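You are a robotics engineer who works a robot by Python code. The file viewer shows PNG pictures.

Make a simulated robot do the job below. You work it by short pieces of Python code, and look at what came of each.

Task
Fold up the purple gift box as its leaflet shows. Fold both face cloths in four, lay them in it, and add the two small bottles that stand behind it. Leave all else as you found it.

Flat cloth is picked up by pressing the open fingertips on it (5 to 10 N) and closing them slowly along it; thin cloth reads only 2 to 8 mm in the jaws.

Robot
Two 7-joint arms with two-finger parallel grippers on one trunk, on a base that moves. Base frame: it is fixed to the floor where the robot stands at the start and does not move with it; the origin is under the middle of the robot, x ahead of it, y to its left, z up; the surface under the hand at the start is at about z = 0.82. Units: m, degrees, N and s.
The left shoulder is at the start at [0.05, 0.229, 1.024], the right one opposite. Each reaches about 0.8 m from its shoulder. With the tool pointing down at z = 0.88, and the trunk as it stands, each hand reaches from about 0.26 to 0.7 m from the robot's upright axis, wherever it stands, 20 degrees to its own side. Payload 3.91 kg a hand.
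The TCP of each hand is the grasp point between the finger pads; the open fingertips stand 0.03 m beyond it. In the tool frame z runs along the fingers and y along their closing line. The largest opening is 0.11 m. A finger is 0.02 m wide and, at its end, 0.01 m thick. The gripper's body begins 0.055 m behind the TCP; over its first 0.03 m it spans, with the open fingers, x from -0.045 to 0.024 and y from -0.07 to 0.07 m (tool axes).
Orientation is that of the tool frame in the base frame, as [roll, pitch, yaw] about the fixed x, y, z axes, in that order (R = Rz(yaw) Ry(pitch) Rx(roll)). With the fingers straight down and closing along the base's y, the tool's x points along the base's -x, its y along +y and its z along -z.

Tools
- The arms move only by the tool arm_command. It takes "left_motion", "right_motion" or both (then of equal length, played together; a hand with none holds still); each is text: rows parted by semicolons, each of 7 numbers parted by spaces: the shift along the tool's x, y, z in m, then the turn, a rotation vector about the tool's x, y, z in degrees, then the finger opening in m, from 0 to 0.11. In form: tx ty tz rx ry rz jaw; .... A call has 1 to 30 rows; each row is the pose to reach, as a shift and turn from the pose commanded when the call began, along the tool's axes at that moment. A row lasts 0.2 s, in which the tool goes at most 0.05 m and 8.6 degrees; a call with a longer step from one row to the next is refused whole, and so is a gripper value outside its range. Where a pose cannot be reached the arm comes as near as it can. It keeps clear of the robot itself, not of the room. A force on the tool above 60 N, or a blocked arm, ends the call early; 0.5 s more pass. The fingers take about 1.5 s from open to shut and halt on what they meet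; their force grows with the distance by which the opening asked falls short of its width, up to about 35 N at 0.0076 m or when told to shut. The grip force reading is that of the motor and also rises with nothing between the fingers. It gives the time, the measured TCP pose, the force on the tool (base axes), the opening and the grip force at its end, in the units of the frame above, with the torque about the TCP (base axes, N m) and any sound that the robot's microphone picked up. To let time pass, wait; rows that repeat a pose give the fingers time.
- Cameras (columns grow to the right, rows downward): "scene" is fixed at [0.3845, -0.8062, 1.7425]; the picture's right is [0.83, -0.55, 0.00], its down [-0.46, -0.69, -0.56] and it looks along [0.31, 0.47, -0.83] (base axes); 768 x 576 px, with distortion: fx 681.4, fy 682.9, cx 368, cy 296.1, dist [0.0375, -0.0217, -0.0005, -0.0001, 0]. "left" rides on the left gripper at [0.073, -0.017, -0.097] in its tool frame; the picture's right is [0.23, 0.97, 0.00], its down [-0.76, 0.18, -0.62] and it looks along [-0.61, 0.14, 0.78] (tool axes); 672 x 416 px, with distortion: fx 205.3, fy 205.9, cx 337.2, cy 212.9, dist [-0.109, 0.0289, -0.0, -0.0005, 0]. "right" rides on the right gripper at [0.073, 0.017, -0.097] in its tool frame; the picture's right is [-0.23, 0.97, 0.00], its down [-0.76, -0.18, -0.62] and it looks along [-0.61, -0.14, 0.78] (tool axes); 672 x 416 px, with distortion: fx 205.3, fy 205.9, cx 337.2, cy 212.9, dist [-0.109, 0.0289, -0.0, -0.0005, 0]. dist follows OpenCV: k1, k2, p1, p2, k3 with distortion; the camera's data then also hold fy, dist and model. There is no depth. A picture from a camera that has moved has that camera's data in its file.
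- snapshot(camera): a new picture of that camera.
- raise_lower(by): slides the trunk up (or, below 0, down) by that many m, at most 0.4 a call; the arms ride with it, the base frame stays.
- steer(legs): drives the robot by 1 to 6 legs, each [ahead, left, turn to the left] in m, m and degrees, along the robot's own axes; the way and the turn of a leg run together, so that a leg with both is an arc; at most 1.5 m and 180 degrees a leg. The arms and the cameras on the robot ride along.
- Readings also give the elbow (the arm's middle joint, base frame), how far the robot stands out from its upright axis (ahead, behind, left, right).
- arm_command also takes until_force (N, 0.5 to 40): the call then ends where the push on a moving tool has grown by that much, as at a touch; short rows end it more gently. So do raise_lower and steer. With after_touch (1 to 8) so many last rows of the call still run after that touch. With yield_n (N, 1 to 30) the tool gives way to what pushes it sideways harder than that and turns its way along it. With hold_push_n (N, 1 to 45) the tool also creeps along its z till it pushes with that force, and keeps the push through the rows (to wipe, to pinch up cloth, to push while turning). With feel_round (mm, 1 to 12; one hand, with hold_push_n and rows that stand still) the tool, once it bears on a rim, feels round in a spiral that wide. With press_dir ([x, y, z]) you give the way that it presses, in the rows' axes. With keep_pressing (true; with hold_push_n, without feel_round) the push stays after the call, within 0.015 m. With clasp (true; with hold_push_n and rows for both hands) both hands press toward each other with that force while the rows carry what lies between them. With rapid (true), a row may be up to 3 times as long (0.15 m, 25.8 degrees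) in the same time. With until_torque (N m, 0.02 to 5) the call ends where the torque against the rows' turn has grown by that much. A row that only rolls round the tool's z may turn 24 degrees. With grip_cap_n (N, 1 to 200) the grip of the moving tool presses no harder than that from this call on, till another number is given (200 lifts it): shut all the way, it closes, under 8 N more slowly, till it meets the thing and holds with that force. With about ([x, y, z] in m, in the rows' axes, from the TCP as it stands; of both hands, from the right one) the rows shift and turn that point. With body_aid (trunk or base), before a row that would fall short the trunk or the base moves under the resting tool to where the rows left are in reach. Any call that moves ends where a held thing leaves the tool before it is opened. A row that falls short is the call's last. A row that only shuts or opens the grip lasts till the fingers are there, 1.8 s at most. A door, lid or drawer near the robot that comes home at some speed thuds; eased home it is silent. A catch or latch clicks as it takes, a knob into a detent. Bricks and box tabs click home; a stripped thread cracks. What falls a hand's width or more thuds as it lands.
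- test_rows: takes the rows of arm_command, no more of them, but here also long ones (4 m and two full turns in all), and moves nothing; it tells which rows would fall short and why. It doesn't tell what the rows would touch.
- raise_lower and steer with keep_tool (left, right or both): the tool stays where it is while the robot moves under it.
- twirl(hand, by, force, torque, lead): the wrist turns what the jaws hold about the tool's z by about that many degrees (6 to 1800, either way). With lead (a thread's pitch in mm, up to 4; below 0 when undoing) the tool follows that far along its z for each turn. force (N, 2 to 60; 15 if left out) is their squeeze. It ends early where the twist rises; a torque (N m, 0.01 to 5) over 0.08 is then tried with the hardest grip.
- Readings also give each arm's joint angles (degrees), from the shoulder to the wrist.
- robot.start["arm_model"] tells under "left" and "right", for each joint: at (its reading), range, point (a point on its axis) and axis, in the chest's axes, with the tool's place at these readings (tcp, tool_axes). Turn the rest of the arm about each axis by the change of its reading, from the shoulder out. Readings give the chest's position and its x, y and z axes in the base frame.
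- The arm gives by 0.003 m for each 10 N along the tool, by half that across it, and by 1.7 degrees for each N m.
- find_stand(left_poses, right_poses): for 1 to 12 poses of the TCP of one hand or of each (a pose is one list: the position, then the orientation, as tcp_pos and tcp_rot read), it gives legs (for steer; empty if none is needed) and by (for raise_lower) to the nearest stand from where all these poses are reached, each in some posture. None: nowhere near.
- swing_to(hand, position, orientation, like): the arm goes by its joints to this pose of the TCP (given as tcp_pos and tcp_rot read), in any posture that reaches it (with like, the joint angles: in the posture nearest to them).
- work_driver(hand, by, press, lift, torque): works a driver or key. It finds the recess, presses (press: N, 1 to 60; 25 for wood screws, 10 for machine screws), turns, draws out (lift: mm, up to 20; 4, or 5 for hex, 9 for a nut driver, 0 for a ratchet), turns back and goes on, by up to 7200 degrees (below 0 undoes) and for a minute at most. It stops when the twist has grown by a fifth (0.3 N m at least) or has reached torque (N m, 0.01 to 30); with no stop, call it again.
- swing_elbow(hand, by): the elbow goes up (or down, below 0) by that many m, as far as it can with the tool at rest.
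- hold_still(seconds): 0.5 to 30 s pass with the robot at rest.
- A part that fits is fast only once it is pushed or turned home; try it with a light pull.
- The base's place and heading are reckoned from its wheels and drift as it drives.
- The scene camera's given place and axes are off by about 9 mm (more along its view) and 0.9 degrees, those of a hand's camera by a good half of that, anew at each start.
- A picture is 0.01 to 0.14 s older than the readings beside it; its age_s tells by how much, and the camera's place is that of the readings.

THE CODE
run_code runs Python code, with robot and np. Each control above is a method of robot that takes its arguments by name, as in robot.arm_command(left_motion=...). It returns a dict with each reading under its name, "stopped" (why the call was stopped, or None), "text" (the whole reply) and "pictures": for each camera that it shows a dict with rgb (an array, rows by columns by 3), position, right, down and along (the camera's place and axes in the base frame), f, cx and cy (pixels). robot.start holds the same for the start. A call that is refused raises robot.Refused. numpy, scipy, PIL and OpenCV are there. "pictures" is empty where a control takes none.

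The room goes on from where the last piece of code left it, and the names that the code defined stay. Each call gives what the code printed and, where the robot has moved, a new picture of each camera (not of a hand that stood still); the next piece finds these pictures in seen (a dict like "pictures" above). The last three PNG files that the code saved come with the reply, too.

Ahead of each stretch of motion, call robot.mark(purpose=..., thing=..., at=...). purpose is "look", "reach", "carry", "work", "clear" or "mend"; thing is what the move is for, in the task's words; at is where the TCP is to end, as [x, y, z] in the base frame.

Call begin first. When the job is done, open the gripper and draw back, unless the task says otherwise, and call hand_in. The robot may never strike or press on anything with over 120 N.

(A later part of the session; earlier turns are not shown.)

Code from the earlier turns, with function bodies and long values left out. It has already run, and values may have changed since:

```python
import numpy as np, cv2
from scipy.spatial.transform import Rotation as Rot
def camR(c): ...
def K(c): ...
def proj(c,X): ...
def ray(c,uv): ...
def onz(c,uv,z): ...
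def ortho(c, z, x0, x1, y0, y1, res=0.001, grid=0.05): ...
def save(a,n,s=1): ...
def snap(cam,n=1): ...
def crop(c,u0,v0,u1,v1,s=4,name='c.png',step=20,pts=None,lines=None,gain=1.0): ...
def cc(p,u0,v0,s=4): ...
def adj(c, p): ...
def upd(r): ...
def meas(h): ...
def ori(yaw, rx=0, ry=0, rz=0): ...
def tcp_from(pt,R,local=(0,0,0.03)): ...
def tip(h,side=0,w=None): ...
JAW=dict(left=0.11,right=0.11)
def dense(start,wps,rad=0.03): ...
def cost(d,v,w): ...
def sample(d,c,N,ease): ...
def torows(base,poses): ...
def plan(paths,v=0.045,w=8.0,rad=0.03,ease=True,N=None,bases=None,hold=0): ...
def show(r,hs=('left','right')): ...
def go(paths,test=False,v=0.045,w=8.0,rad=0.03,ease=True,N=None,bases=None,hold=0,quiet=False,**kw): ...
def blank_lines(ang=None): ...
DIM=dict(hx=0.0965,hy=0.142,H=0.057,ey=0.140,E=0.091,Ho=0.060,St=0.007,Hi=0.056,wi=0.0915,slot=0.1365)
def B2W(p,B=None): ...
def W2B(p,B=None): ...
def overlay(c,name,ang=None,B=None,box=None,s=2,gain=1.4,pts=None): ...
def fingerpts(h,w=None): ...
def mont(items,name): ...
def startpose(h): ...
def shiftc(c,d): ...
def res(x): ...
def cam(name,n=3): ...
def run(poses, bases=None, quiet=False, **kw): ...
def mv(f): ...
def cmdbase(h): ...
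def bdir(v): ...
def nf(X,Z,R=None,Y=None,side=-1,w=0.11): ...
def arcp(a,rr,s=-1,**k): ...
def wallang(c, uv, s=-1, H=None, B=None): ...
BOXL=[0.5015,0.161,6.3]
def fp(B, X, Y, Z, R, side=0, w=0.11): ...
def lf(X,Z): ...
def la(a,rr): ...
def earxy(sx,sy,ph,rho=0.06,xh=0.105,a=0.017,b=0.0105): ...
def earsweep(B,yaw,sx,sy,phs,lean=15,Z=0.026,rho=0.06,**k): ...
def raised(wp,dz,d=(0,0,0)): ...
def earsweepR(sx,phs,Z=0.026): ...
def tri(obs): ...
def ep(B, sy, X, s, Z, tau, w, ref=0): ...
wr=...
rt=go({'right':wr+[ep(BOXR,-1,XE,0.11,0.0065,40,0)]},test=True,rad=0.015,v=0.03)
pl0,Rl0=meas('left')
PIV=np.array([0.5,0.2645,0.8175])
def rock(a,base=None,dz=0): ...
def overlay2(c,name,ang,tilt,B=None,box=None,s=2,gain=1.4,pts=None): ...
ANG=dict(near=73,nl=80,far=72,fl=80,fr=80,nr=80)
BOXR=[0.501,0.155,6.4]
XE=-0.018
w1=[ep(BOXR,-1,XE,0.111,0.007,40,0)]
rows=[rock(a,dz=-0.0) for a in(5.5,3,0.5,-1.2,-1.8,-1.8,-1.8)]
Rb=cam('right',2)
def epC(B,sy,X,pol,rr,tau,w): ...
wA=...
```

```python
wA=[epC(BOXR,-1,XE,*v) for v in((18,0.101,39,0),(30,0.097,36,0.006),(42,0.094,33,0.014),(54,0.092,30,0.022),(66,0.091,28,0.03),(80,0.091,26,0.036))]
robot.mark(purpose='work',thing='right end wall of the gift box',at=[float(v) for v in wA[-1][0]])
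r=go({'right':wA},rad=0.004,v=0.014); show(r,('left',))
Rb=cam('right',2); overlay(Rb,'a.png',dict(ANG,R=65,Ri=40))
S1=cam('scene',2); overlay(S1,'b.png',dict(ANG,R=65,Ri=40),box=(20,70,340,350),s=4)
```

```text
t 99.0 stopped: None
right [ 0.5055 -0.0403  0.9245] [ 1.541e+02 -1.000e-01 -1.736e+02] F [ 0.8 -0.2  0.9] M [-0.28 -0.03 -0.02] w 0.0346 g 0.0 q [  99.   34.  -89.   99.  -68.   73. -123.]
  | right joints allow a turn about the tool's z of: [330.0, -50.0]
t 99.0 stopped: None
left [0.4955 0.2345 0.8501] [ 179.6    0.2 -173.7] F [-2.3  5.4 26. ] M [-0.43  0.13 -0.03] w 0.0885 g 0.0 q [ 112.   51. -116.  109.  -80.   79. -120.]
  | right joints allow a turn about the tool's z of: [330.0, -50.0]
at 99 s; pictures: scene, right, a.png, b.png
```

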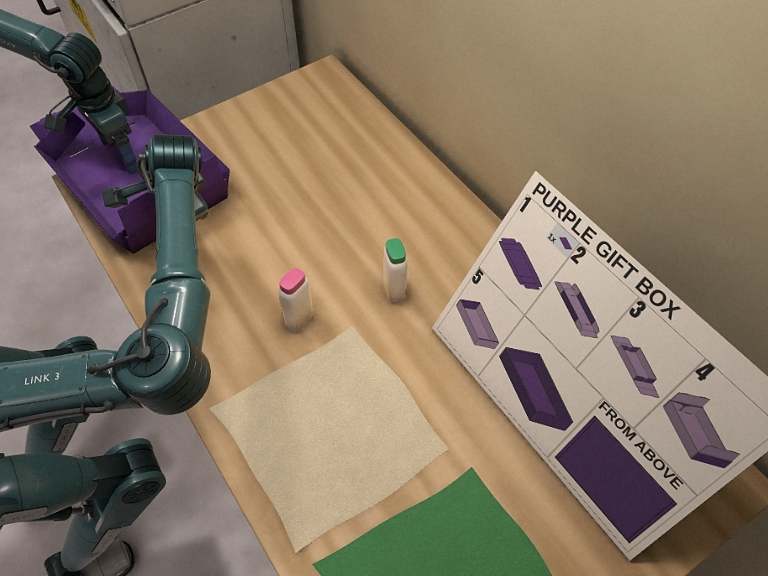

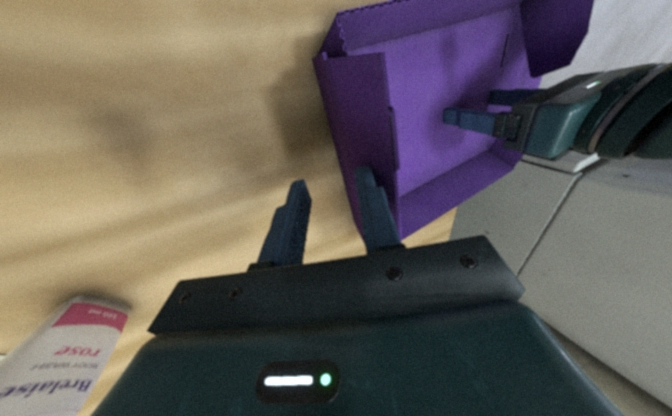

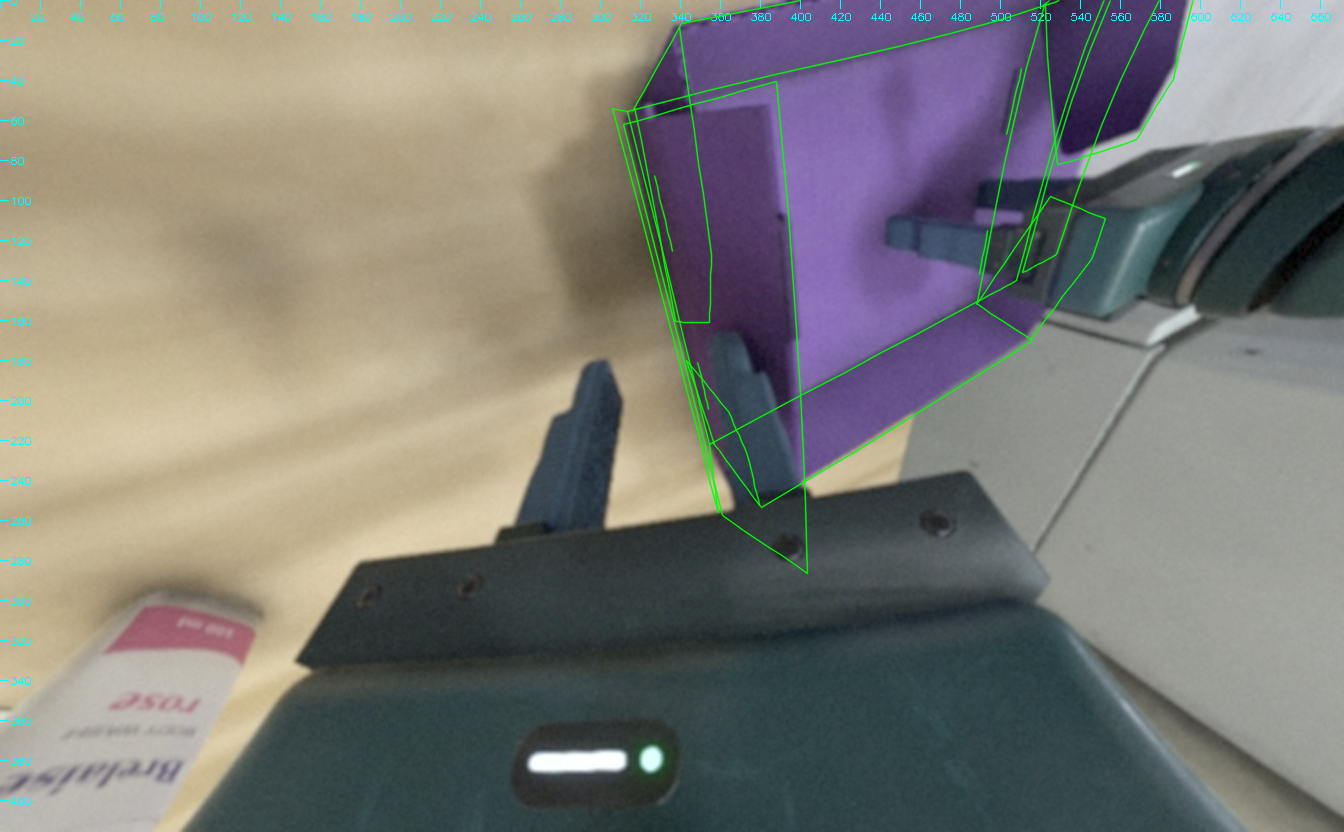

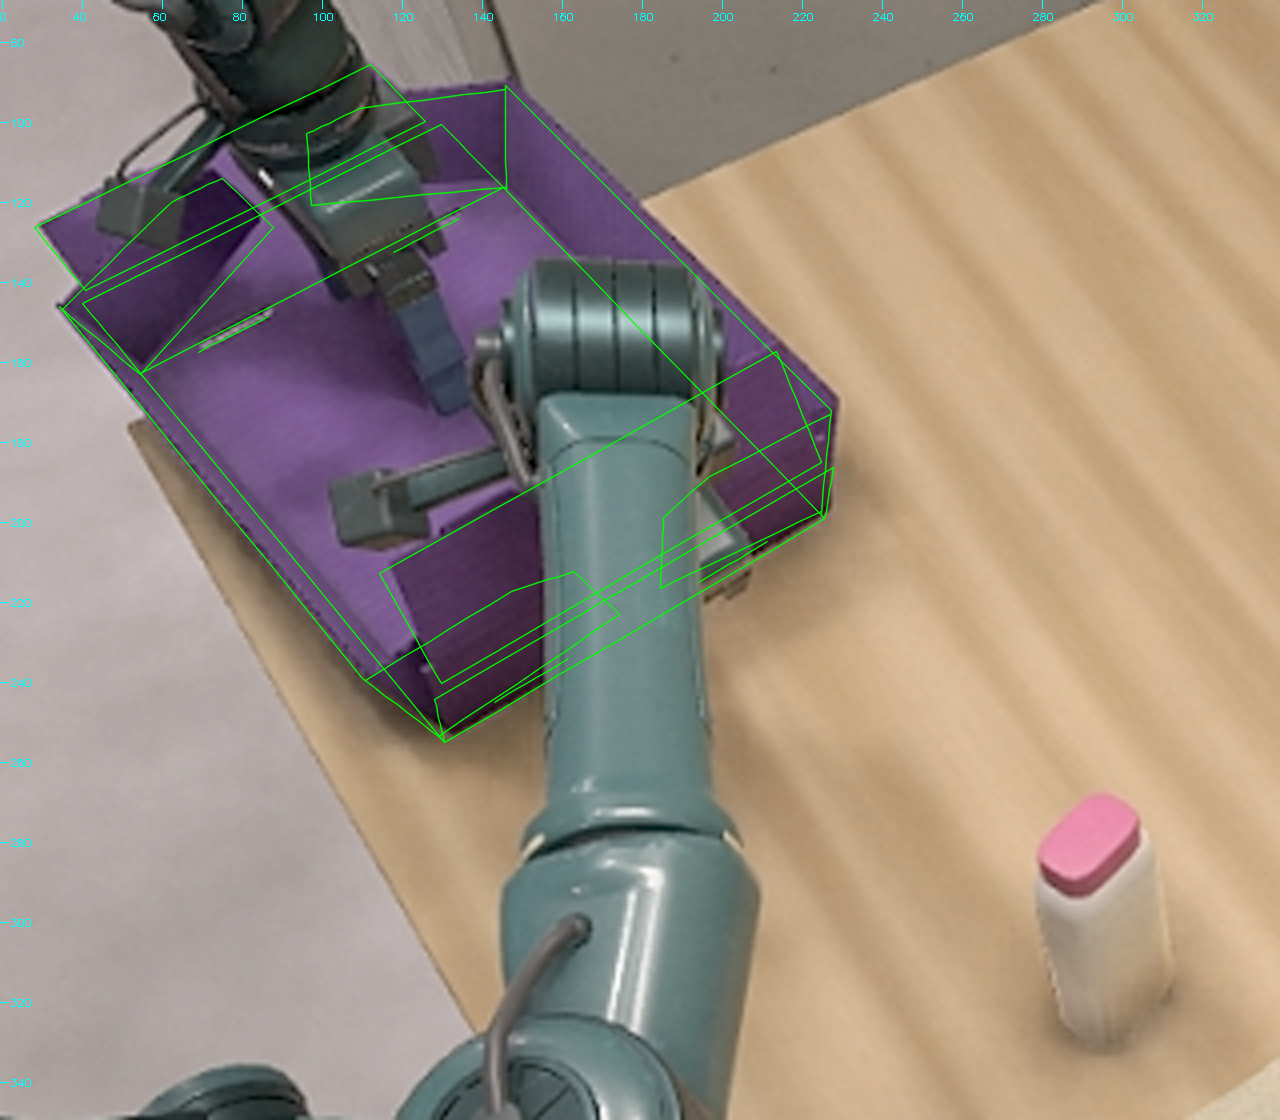

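```python
def rollP(B,sy,X,beta,rho,tau,so=0.004,wmin=0.0):
    b=np.radians(beta); H2=np.array([0,0.0585])+0.007*np.array([-np.sin(b/2),np.cos(b/2)])
    P=H2+rho*np.array([-np.sin(b),np.cos(b)])+0.0015*np.array([np.cos(b),np.sin(b)])
    w=max(wmin,(so-P[0])/np.cos(np.radians(tau)))
    return ep(B,sy,X,P[0],P[1],tau,w,1)
BOXR=[0.501,0.1555,6.4]
wB=[epC(BOXR,-1,XE,92,0.094,25,0.041),epC(BOXR,-1,XE,103,0.097,25,0.044),ep(BOXR,-1,XE*0.9,-0.0275,0.081,25,0.044,1),rollP(BOXR,-1,XE*0.8,90,0.031,25),rollP(BOXR,-1,XE*0.7,105,0.032,22),rollP(BOXR,-1,XE*0.6,120,0.033,18)]
print([round(w[2],4) for w in wB])
robot.mark(purpose='work',thing='right inner wall of the gift box',at=[float(v) for v in wB[-1][0]])
r=go({'right':wB},bases={'right':wA[-1][:2]},rad=0.003,v=0.011,hold=1); show(r,('left',))
print(W2B(tip('right',1)),W2B(tip('right',-1)))
A2=dict(ANG,R=90,Ri=120,near=82,far=82,fr=90,nr=90)
Rb=cam('right',2); overlay(Rb,'a.png',A2)
L2=cam('left',2); crop(L2,0,60,240,300,5,'b.png',gain=1.6)
```

```text
[0.041, 0.044, 0.044, np.float64(0.0441), np.float64(0.0441), np.float64(0.0414)]
t 101.6 stopped: None
right [0.5021 0.0217 0.9034] [ 160.     0.2 -173.5] F [-9.  -3.  25.4] M [0.48 0.25 0.22] w 0.0424 g 3.0 q [ 100.   21.  -92.   93.  -72.   73. -116.]
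  | right joints allow a turn about the tool's z of: [330.0, -50.0]
t 101.6 stopped: None
left [0.4955 0.2342 0.8501] [ 179.6    0.6 -173.7] F [ 0.4  5.9 27.4] M [-0.4   0.11 -0.05] w 0.0885 g 0.0 q [ 112.   51. -116.  109.  -80.   78. -120.]
  | right joints allow a turn about the tool's z of: [330.0, -50.0]
[-0.01374525 -0.10240971  0.06296018] [-0.01362509 -0.14225253  0.04845861]
at 102 s; pictures: scene, right, a.png, b.png
```

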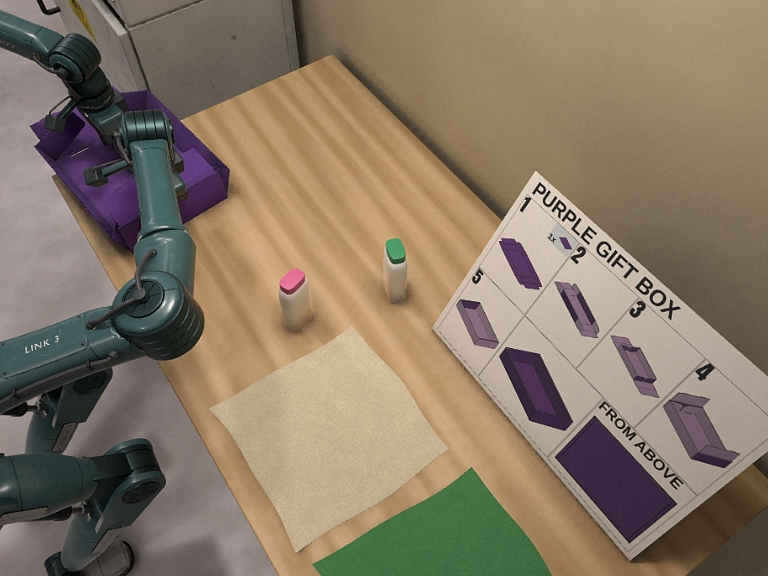

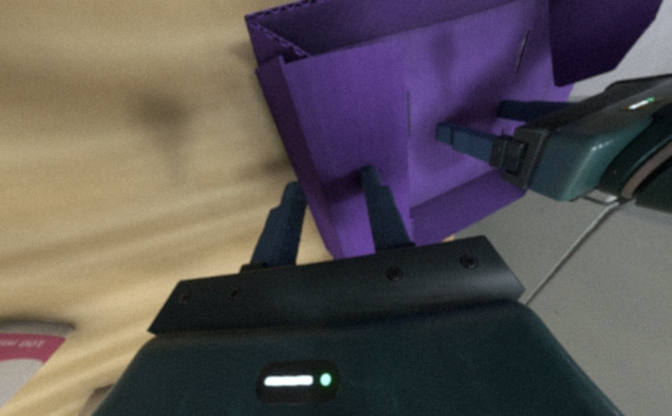

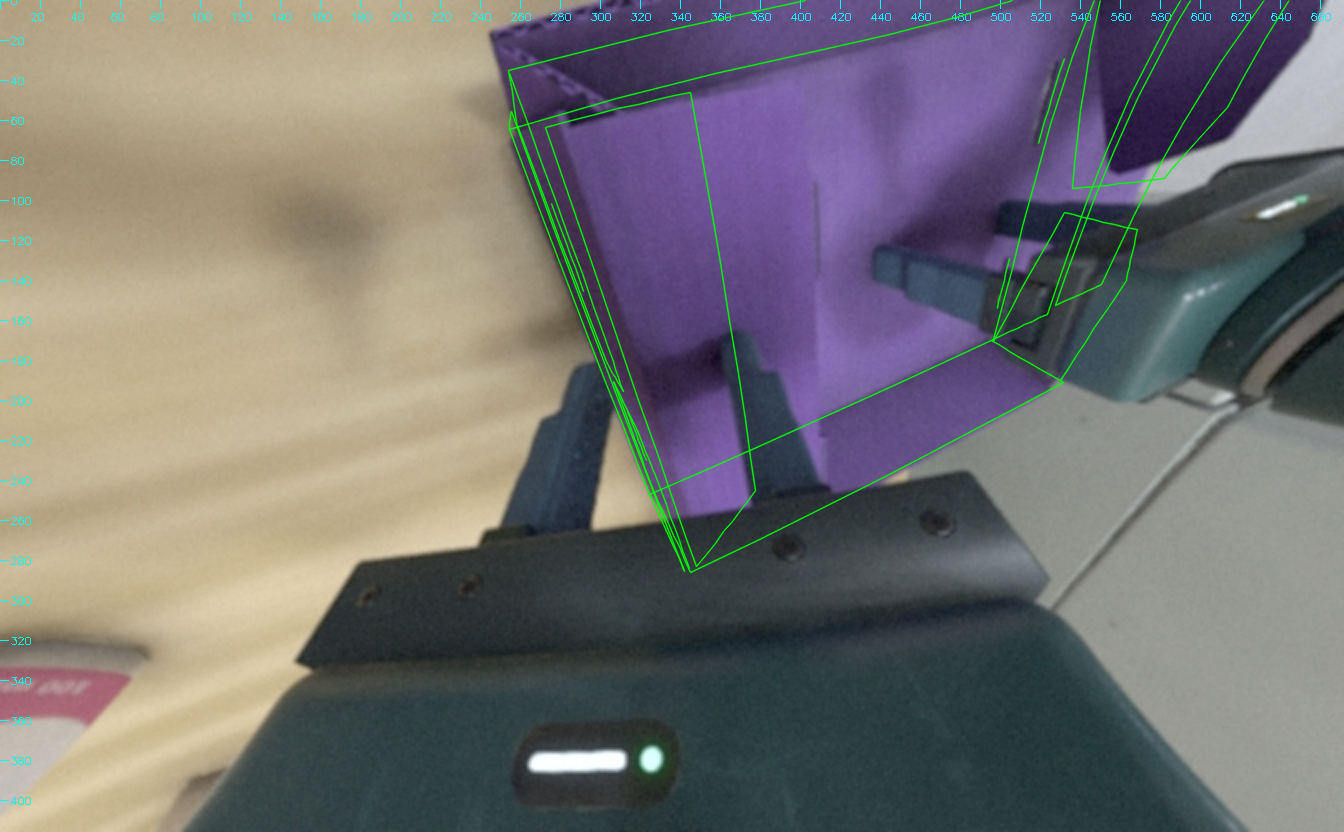

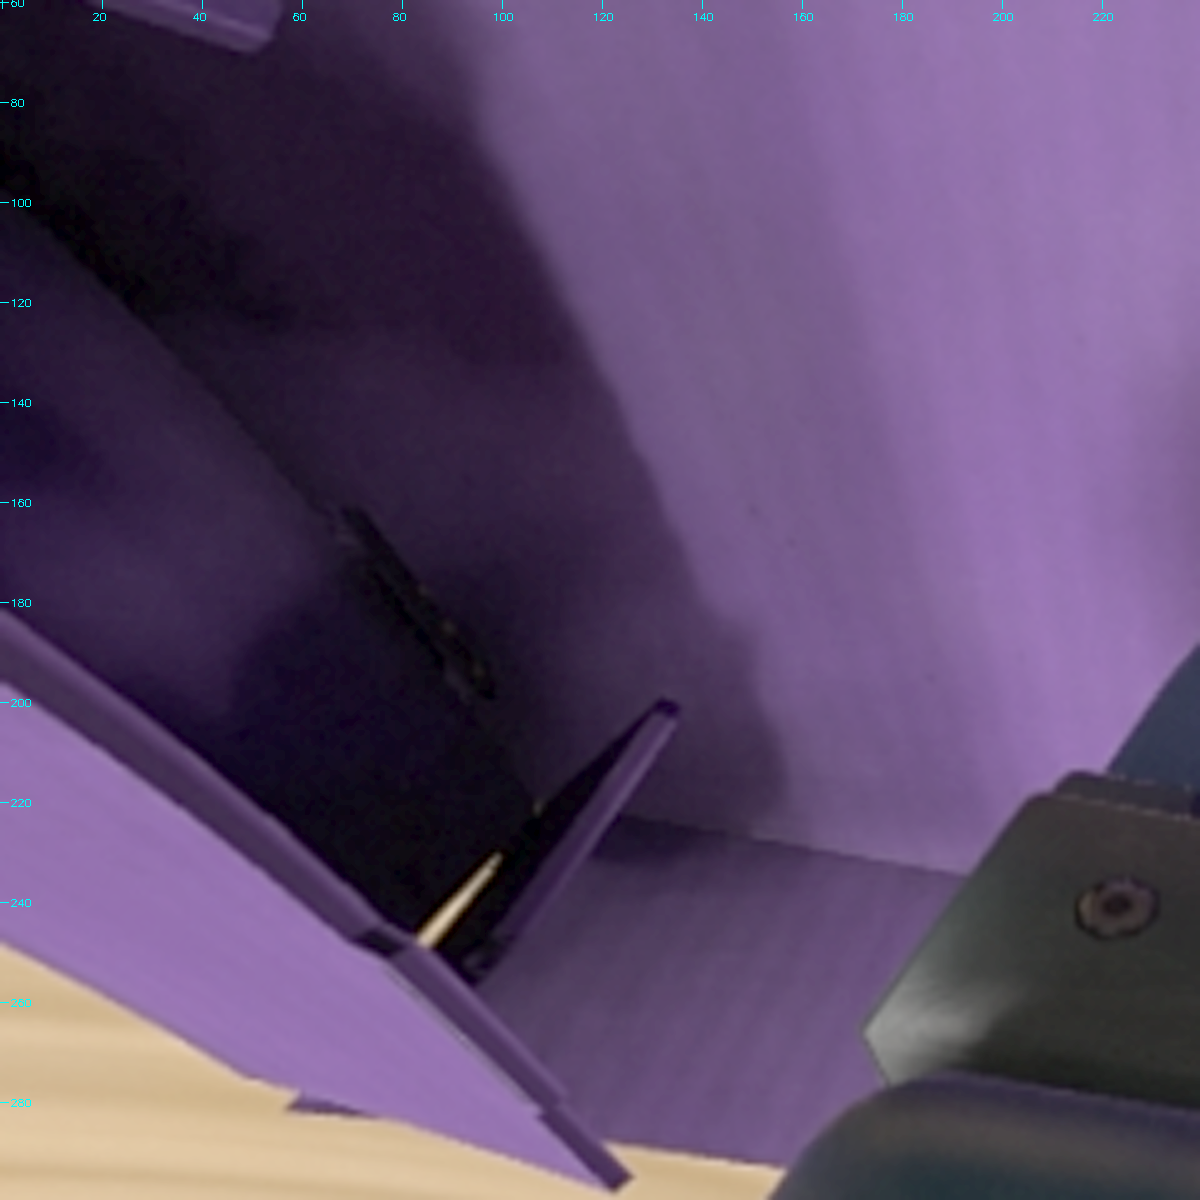

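```python
wU=[wB[3],wB[2],wB[1],epC(BOXR,-1,XE,88,0.094,25,0.044),epC(BOXR,-1,XE,72,0.092,26,0.044)]
robot.mark(purpose='mend',thing='right inner wall of the gift box',at=[float(v) for v in wU[-1][0]])
r=go({'right':wU},bases={'right':wB[-1][:2]},rad=0.004,v=0.016); show(r,('left',))
Rb=cam('right',2); overlay(Rb,'a.png',dict(ANG,R=60,Ri=40))
L2=cam('left',2); overlay(L2,'b.png',dict(ANG,R=60,Ri=40),B=BOXL)
```

```text
t 104.4 stopped: None
right [ 0.5078 -0.0549  0.9204] [ 1.540e+02 -1.000e-01 -1.738e+02] F [-0.5  1.1  1.7] M [-0.26 -0.07 -0.01] w 0.0443 g 0.1 q [  98.   36.  -89.   99.  -68.   73. -124.]
  | right joints allow a turn about the tool's z of: [330.0, -50.0]
t 104.4 stopped: None
left [0.4959 0.2339 0.8503] [ 179.7    0.2 -173.8] F [-2.4  5.1 27.7] M [-0.43  0.15 -0.04] w 0.0885 g 0.1 q [ 112.   51. -115.  109.  -79.   79. -120.]
  | right joints allow a turn about the tool's z of: [330.0, -50.0]
at 104 s; pictures: scene, right, a.png, b.png
```

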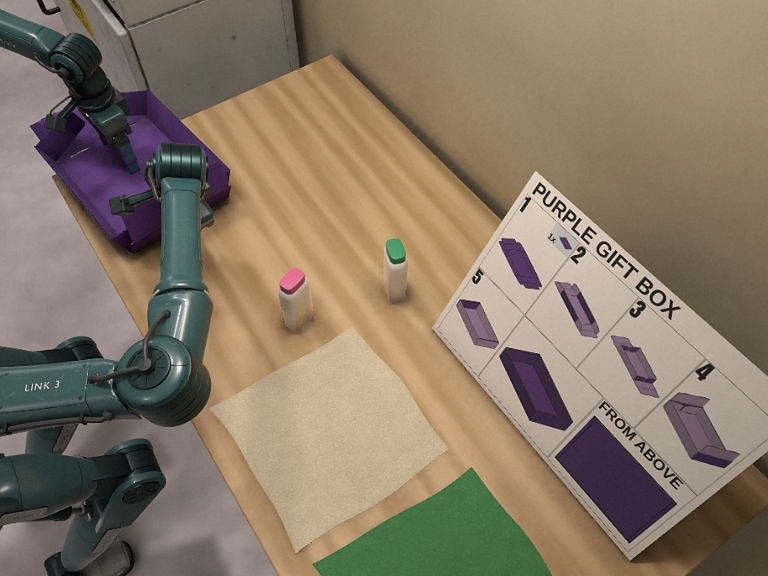

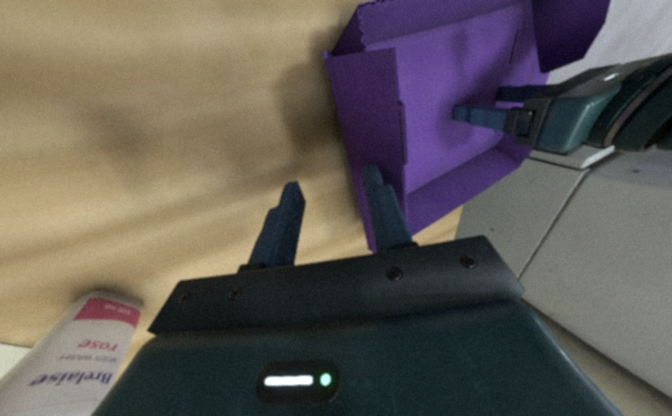

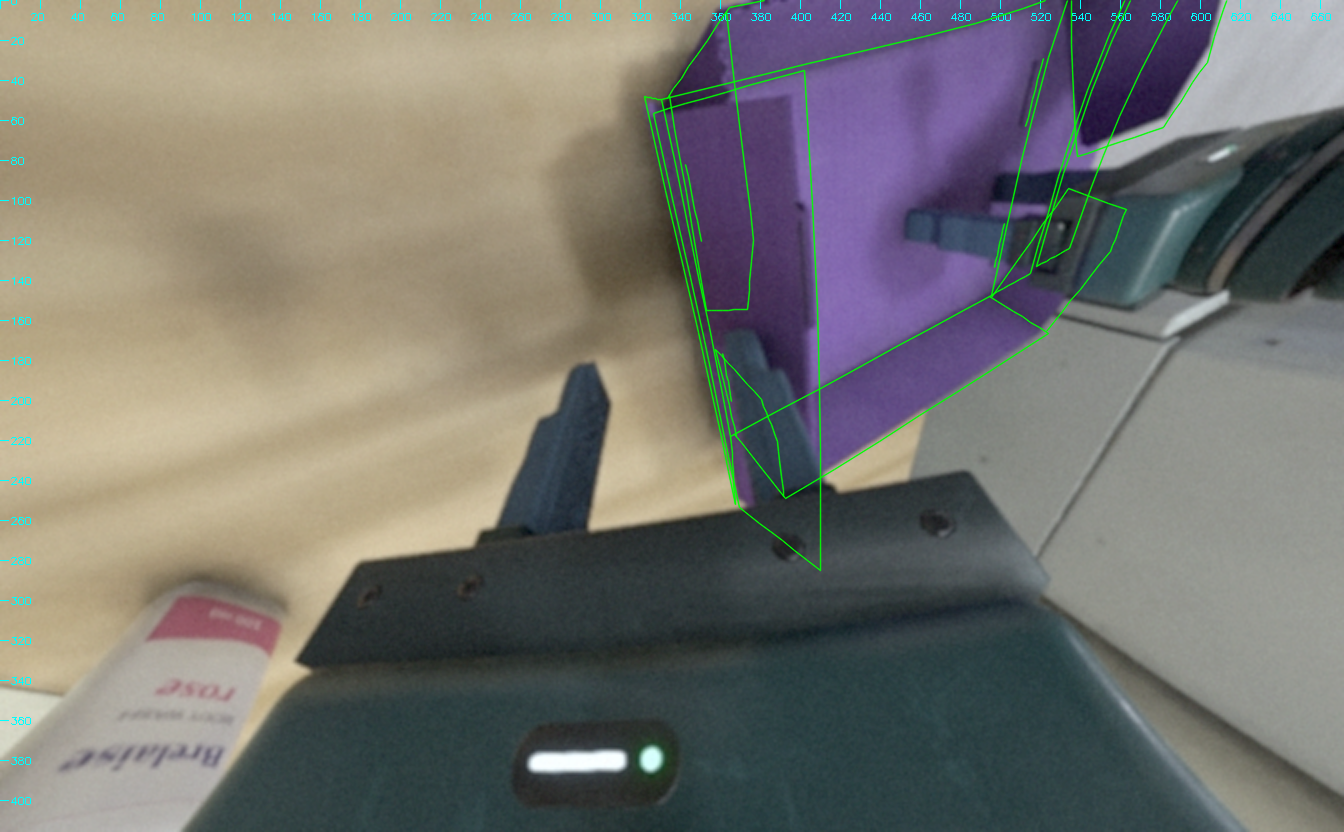

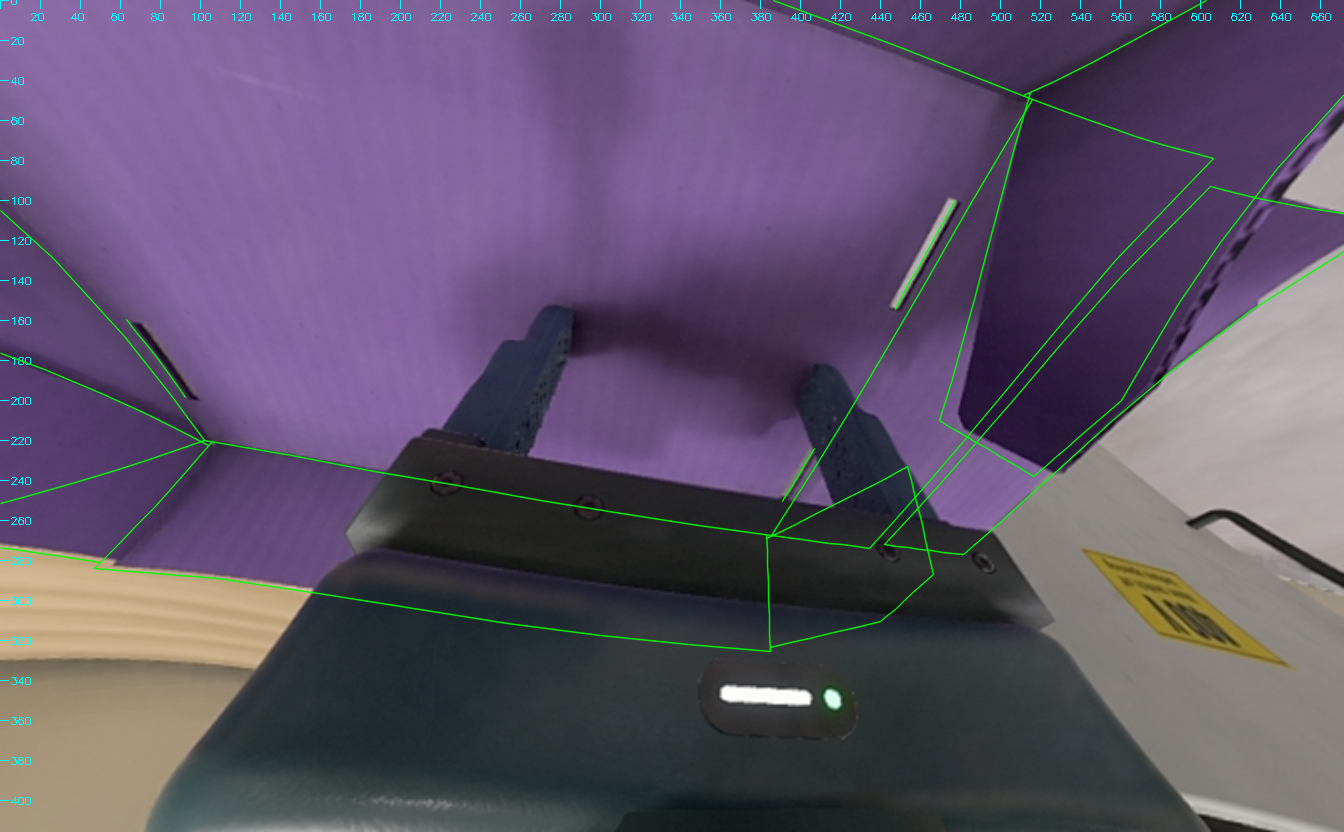

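```python
d=np.array([0.015,-0.08,0]); pl,Rl0=meas('left'); pr,Rr0=meas('right')
fs=[0.04,0.14,0.3,0.48,0.66,0.83,0.95,1]
robot.mark(purpose='mend',thing='purple gift box',at=[float(v) for v in pl+d])
r=run({'left':[(pl+d*f*1.02+[0,0,0.002],Rl0,0.09) for f in fs],'right':[(pr+d*f,Rr0,0.044) for f in fs]})
BOXL=[BOXL[0]+0.015,BOXL[1]-0.08,6.3]; BOXR=[BOXR[0]+0.015,BOXR[1]-0.08,6.4]; BOX=BOXL
Re=ori(-90,rz=BOXL[2]); pl,Rl0=meas('left')
wl=[fp(BOXL,0,0.066,0.03,ori(180,rz=BOXL[2]),0,0.09),fp(BOXL,0,0.07,0.092,ori(200,rz=BOXL[2]),0,0.09),fp(BOXL,0,0.13,0.094,ori(250,rz=BOXL[2]),0,0.092),fp(BOXL,0,0.152,0.085,Re,0,0.094)]
rt=go({'left':wl},test=True,rad=0.015)
if 'every row' in rt['text']:
    robot.mark(purpose='reach',thing='left ears of the gift box',at=[float(v) for v in wl[-1][0]])
    r=go({'left':wl},rad=0.012,v=0.03,bases={'left':cmdbase('left')})
    A3=dict(ANG,R=60,Ri=40,near=71,far=72,nl=76,fl=77)
    L2=cam('left',2); overlay(L2,'a.png',A3,B=BOXL,pts=proj(L2,fingerpts('left')))
    S1=cam('scene',2); overlay(S1,'b.png',A3,box=(20,70,340,350),s=4)
```

```text
t 106.4 stopped: None
left [0.5113 0.1546 0.8504] [ 179.5    0.3 -173.6] F [-2.4 10.8 28.1] M [-0.47  0.1  -0.03] w 0.0897 g 0.1 q [ 110.   37. -113.  103.  -77.   77. -112.]
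right [ 0.5228 -0.1347  0.9205] [ 154.1   -0.2 -173.8] F [0.2 1.1 1.7] M [-0.27 -0.05 -0.01] w 0.0443 g 0.1 q [  98.   46.  -89.   98.  -65.   78. -135.]
  | left joints allow a turn about the tool's z of: [60.0, -290.0] | right joints allow a turn about the tool's z of: [330.0, -40.0]
14 rows: every row is in reach
t 110.3 stopped: None
left [0.4986 0.2314 0.9307] [179.3   0.2 -83.7] F [ 0.  -0.1  0. ] M [0.02 0.01 0.  ] w 0.094 g 0.1 q [ 126.   48. -120.  105.  -67.   84.  -34.]
  | left joints allow a turn about the tool's z of: [140.0, -210.0]
at 110 s; pictures: scene, right, left, a.png, b.png
```

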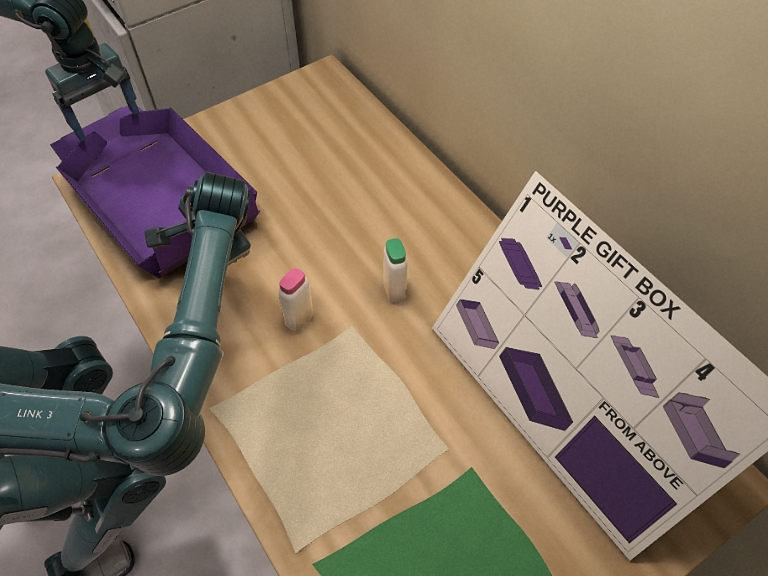

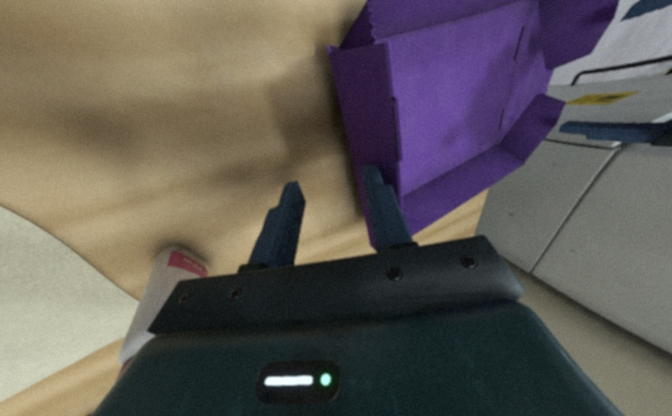

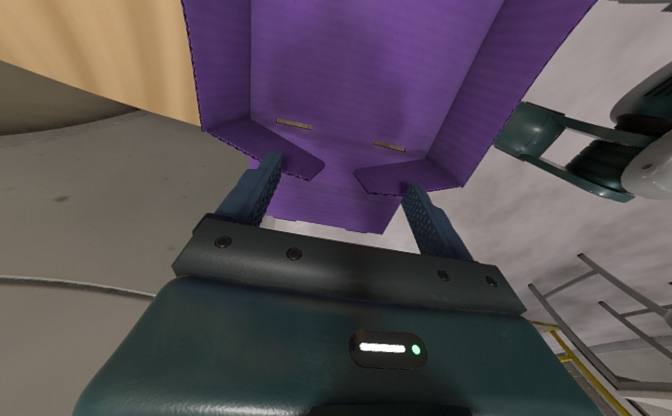

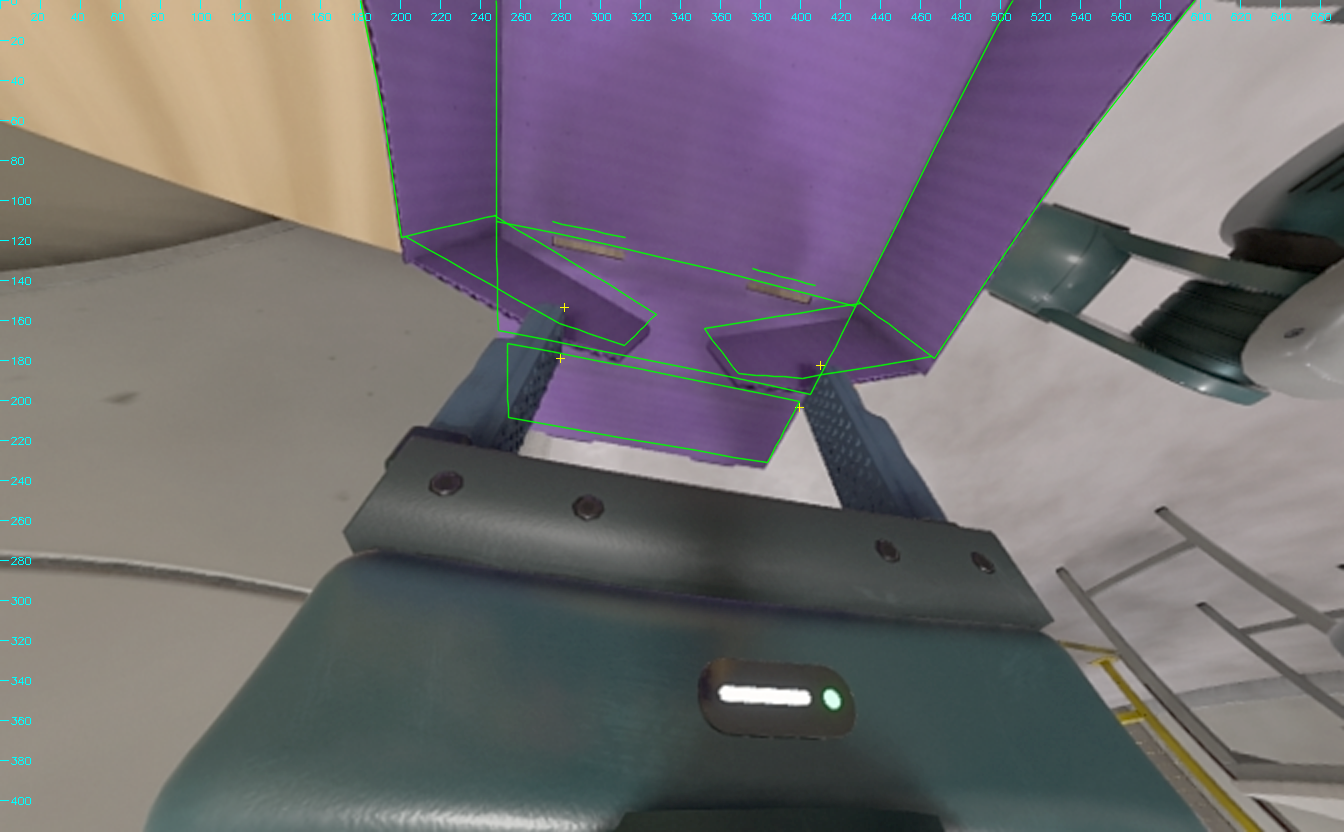

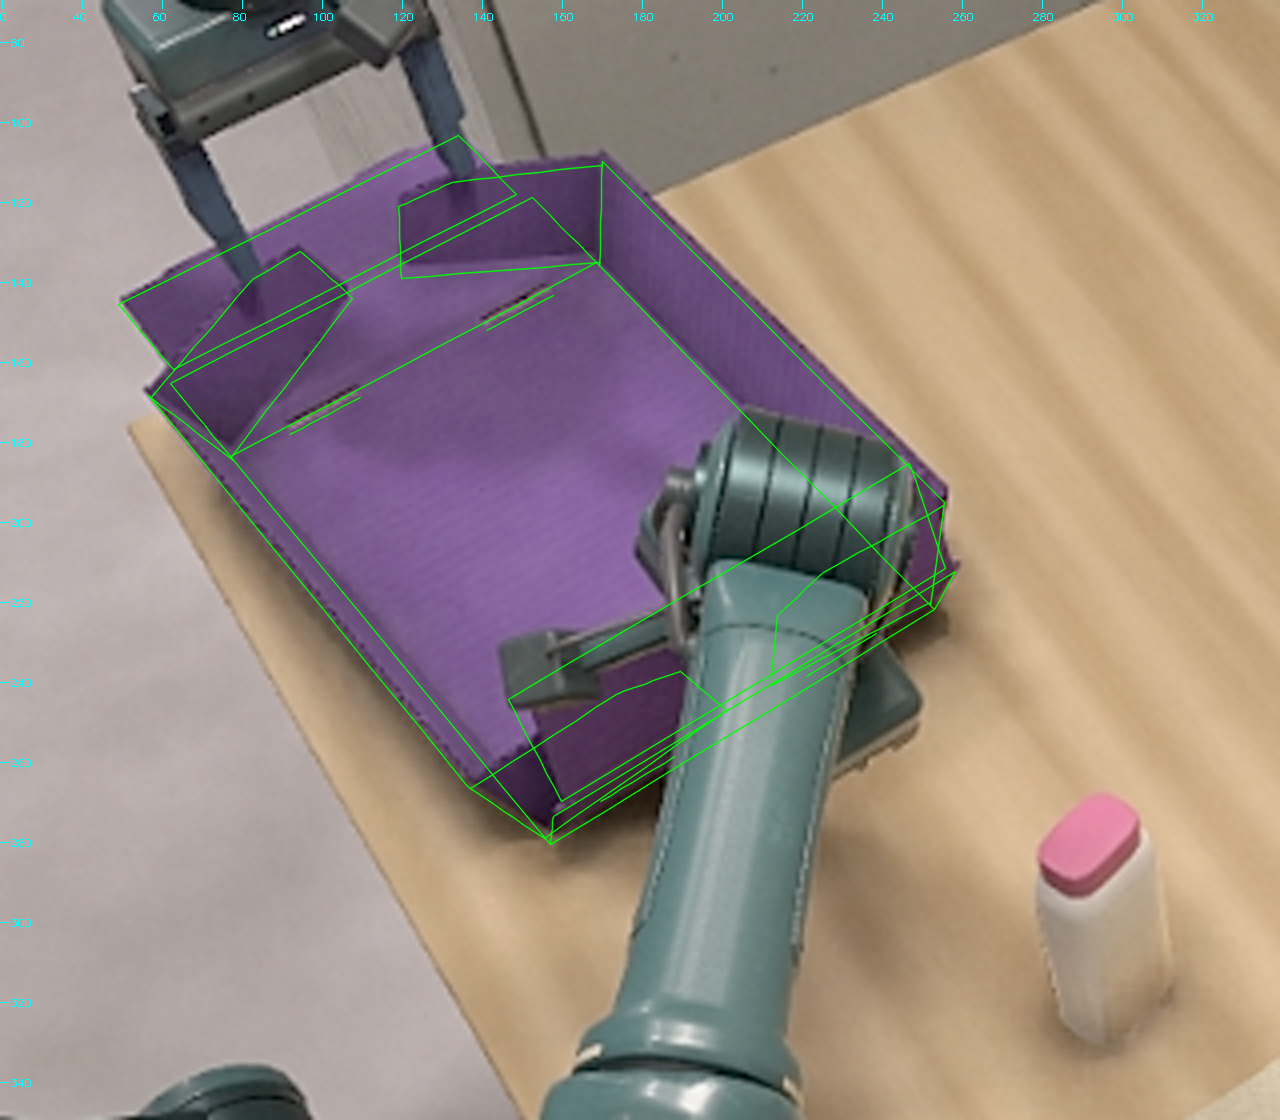

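```python
def boxfromslots(c,uvf,uvn,sy,z=0.8195,yaw=None):
    a,b=onz(c,[uvf,uvn],z); v=a-b; yw=np.degrees(np.arctan2(v[1],v[0])); m=(a+b)/2
    y=yw if yaw is None else yaw
    ctr=m-Rot.from_euler('z',y,degrees=True).apply([0,sy*DIM['slot'],0]); print('slot sep',np.linalg.norm(v).round(4),'yaw',round(yw,2))
    return [float(ctr[0]),float(ctr[1]),float(y)]
BOXL=boxfromslots(L2,(294,123),(389.5,146),1,yaw=6.4); print(BOXL); BOX=BOXL
Re=ori(-90,rz=BOXL[2])
rows=[fp(BOXL,0,0.1535,0.076,Re,0,0.094),fp(BOXL,0,0.1535,0.070,Re,0,0.094)]
for f in np.linspace(0.14,1.12,8):
    rows.append(fp(BOXL,0,0.1535-0.009*min(f,1),0.069-0.019*f,Re,0,0.094-0.037*min(f,1)))
robot.mark(purpose='work',thing='left ears of the gift box',at=[float(v) for v in rows[-1][0]])
r=run({'left':rows},until_force=9)
print(W2B(tip('left')))
A3=dict(ANG,R=60,Ri=40,near=90,far=90,nl=85,fl=85)
L2=cam('left',2); overlay(L2,'a.png',A3,B=BOXL,pts=proj(L2,fingerpts('left')))
Rb=cam('right',2); BOXR=[0.5155,0.083,6.4]; overlay(Rb,'b.png',A3,B=BOXR)
```

```text
slot sep 0.1019 yaw 6.11
[0.5148977936450898, 0.0893153670092888, 6.4]
t 112.3 stopped: stopped in row 6 (left hand): the force on the tool changed by as much as was asked; the commanded pose now lies on the row's line, as far along as the tool got
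left [0.4984 0.2394 0.9159] [180.    0.3 -83.7] F [ 0.1 -0.2  0.2] M [0.04 0.01 0.01] w 0.0735 g 0.1 q [ 125.   50. -120.  106.  -70.   82.  -34.]
  | left joints allow a turn about the tool's z of: [140.0, -210.0] | stopped in row 6 (left hand): the force on the tool changed by as much as was asked; the commanded pose now lies on the row's line, as far along as the tool got
[0.00033507 0.15114536 0.06640041]
at 112 s; pictures: scene, left, a.png, b.png
```

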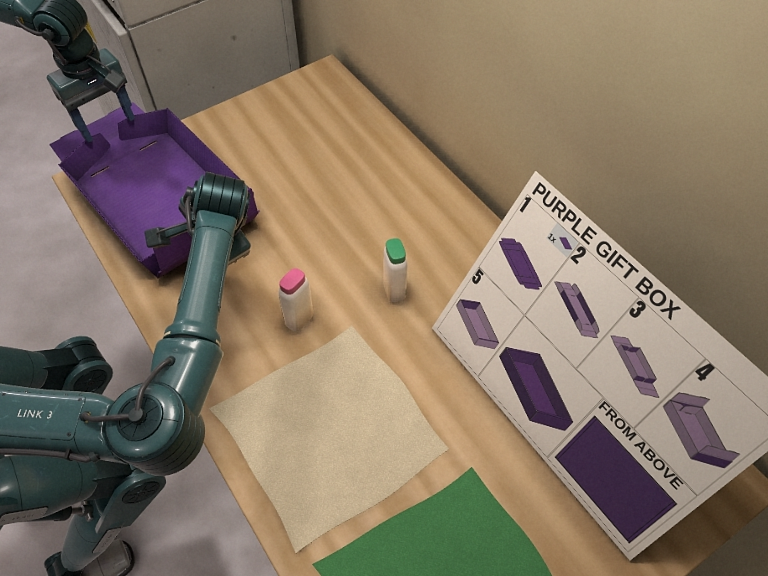

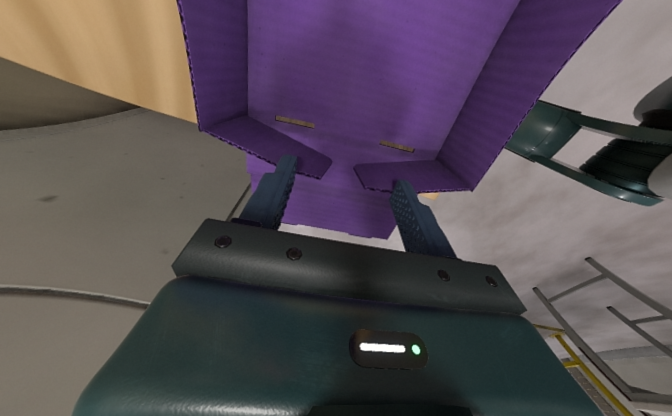

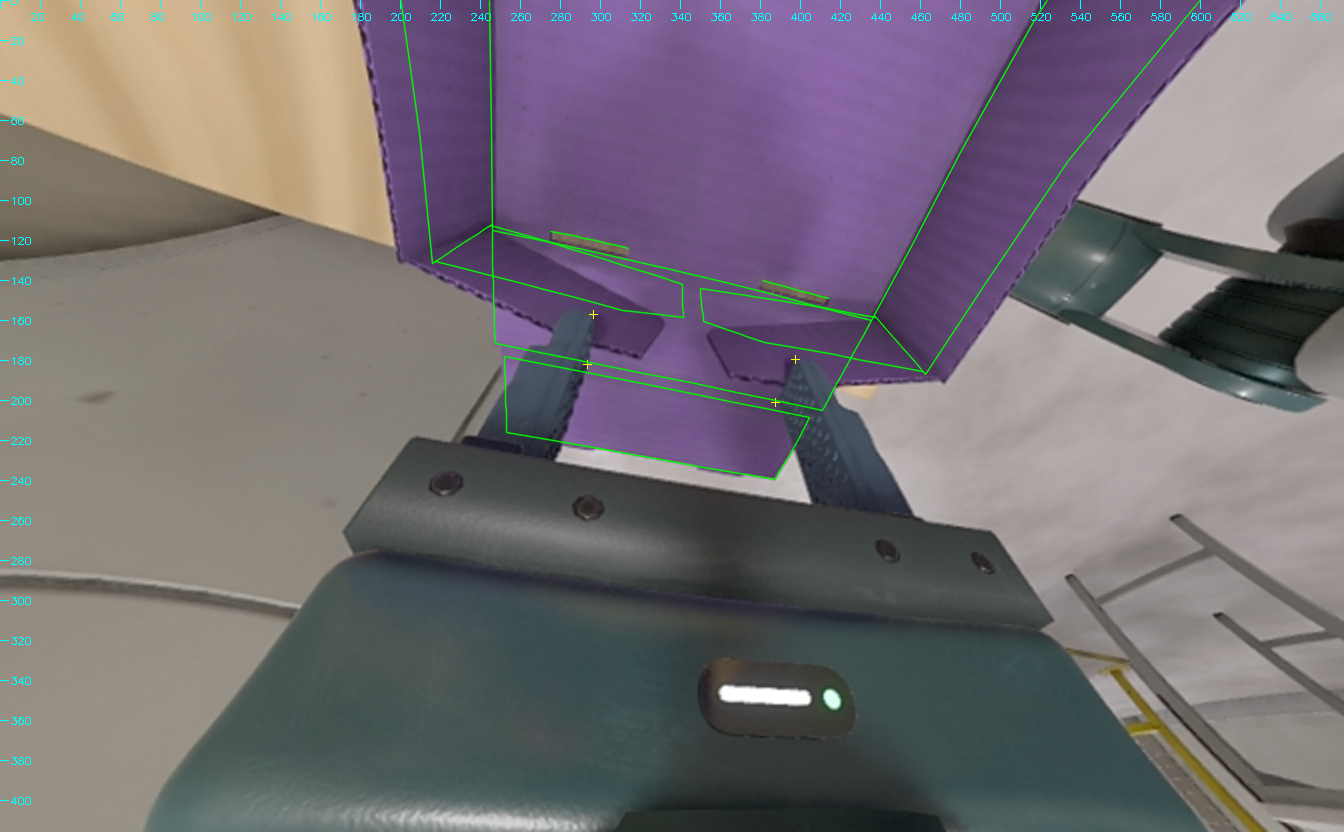

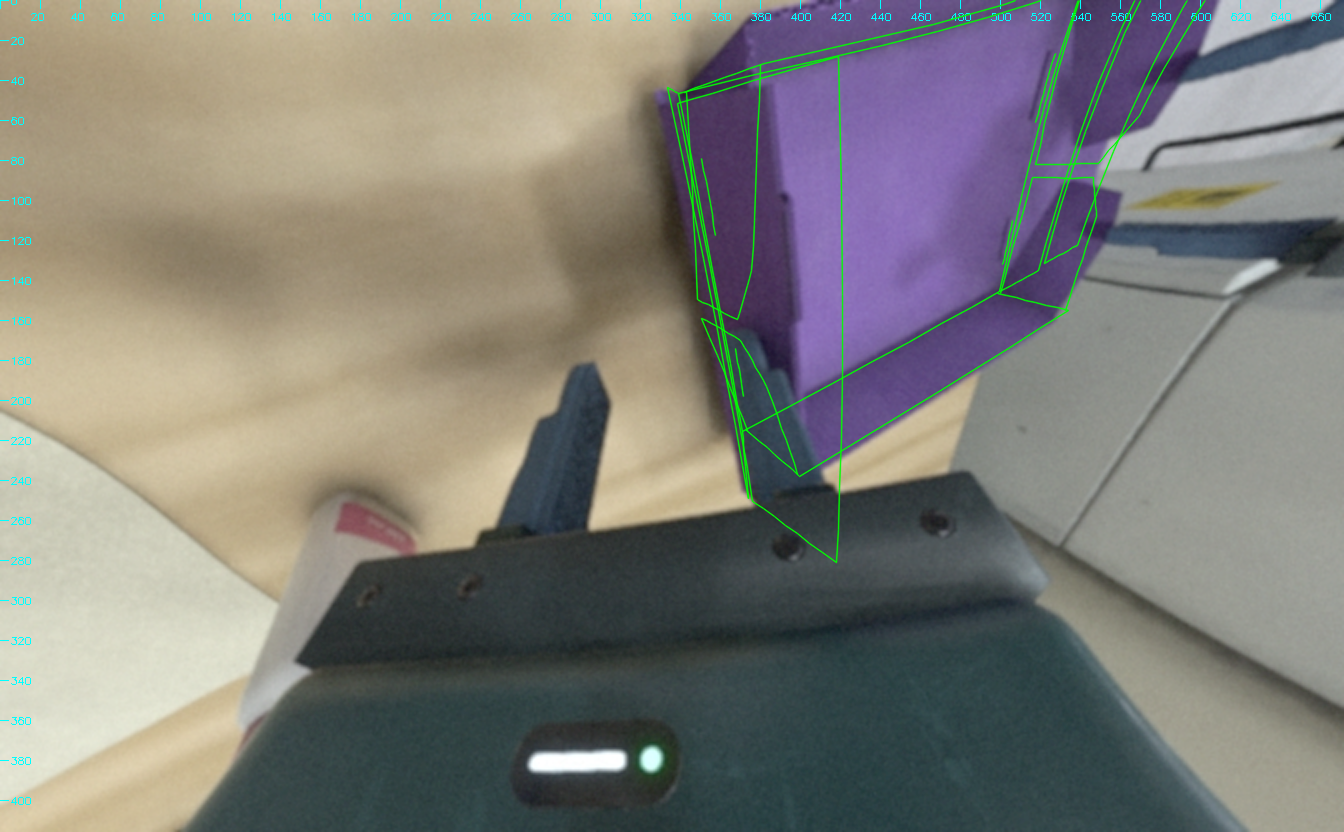

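```python
JAW['left']=0.0735
rows=[fp(BOXL,0,0.151-0.006*f,0.066-0.018*f,Re,0,0.0735-0.018*min(1,f*1.15)) for f in(0.15,0.33,0.52,0.7,0.87,1,1,1)]
robot.mark(purpose='work',thing='left ears of the gift box',at=[float(v) for v in rows[-1][0]])
r=run({'left':rows})
print(W2B(tip('left')))
A3=dict(ANG,R=60,Ri=30,near=88,far=88,nl=83,fl=83)
L2=cam('left',2); overlay(L2,'a.png',A3,B=BOXL,pts=proj(L2,fingerpts('left')))
Rb=cam('right',2); overlay(Rb,'b.png',A3,B=BOXR)
S1=cam('scene',2); overlay(S1,'c.png',A3,box=(20,70,340,350),s=4)
```

```text
t 113.9 stopped: None
left [0.4976 0.2332 0.9076] [-1.794e+02  1.000e-01 -8.350e+01] F [-4.7  2.8 21.4] M [ 0.18 -0.08  0.11] w 0.0559 g 0.1 q [ 124.   49. -120.  107.  -71.   81.  -33.]
  | left joints allow a turn about the tool's z of: [140.0, -210.0]
[-0.00083726  0.144969    0.05810169]
at 114 s; pictures: scene, left, a.png, b.png, c.png
```

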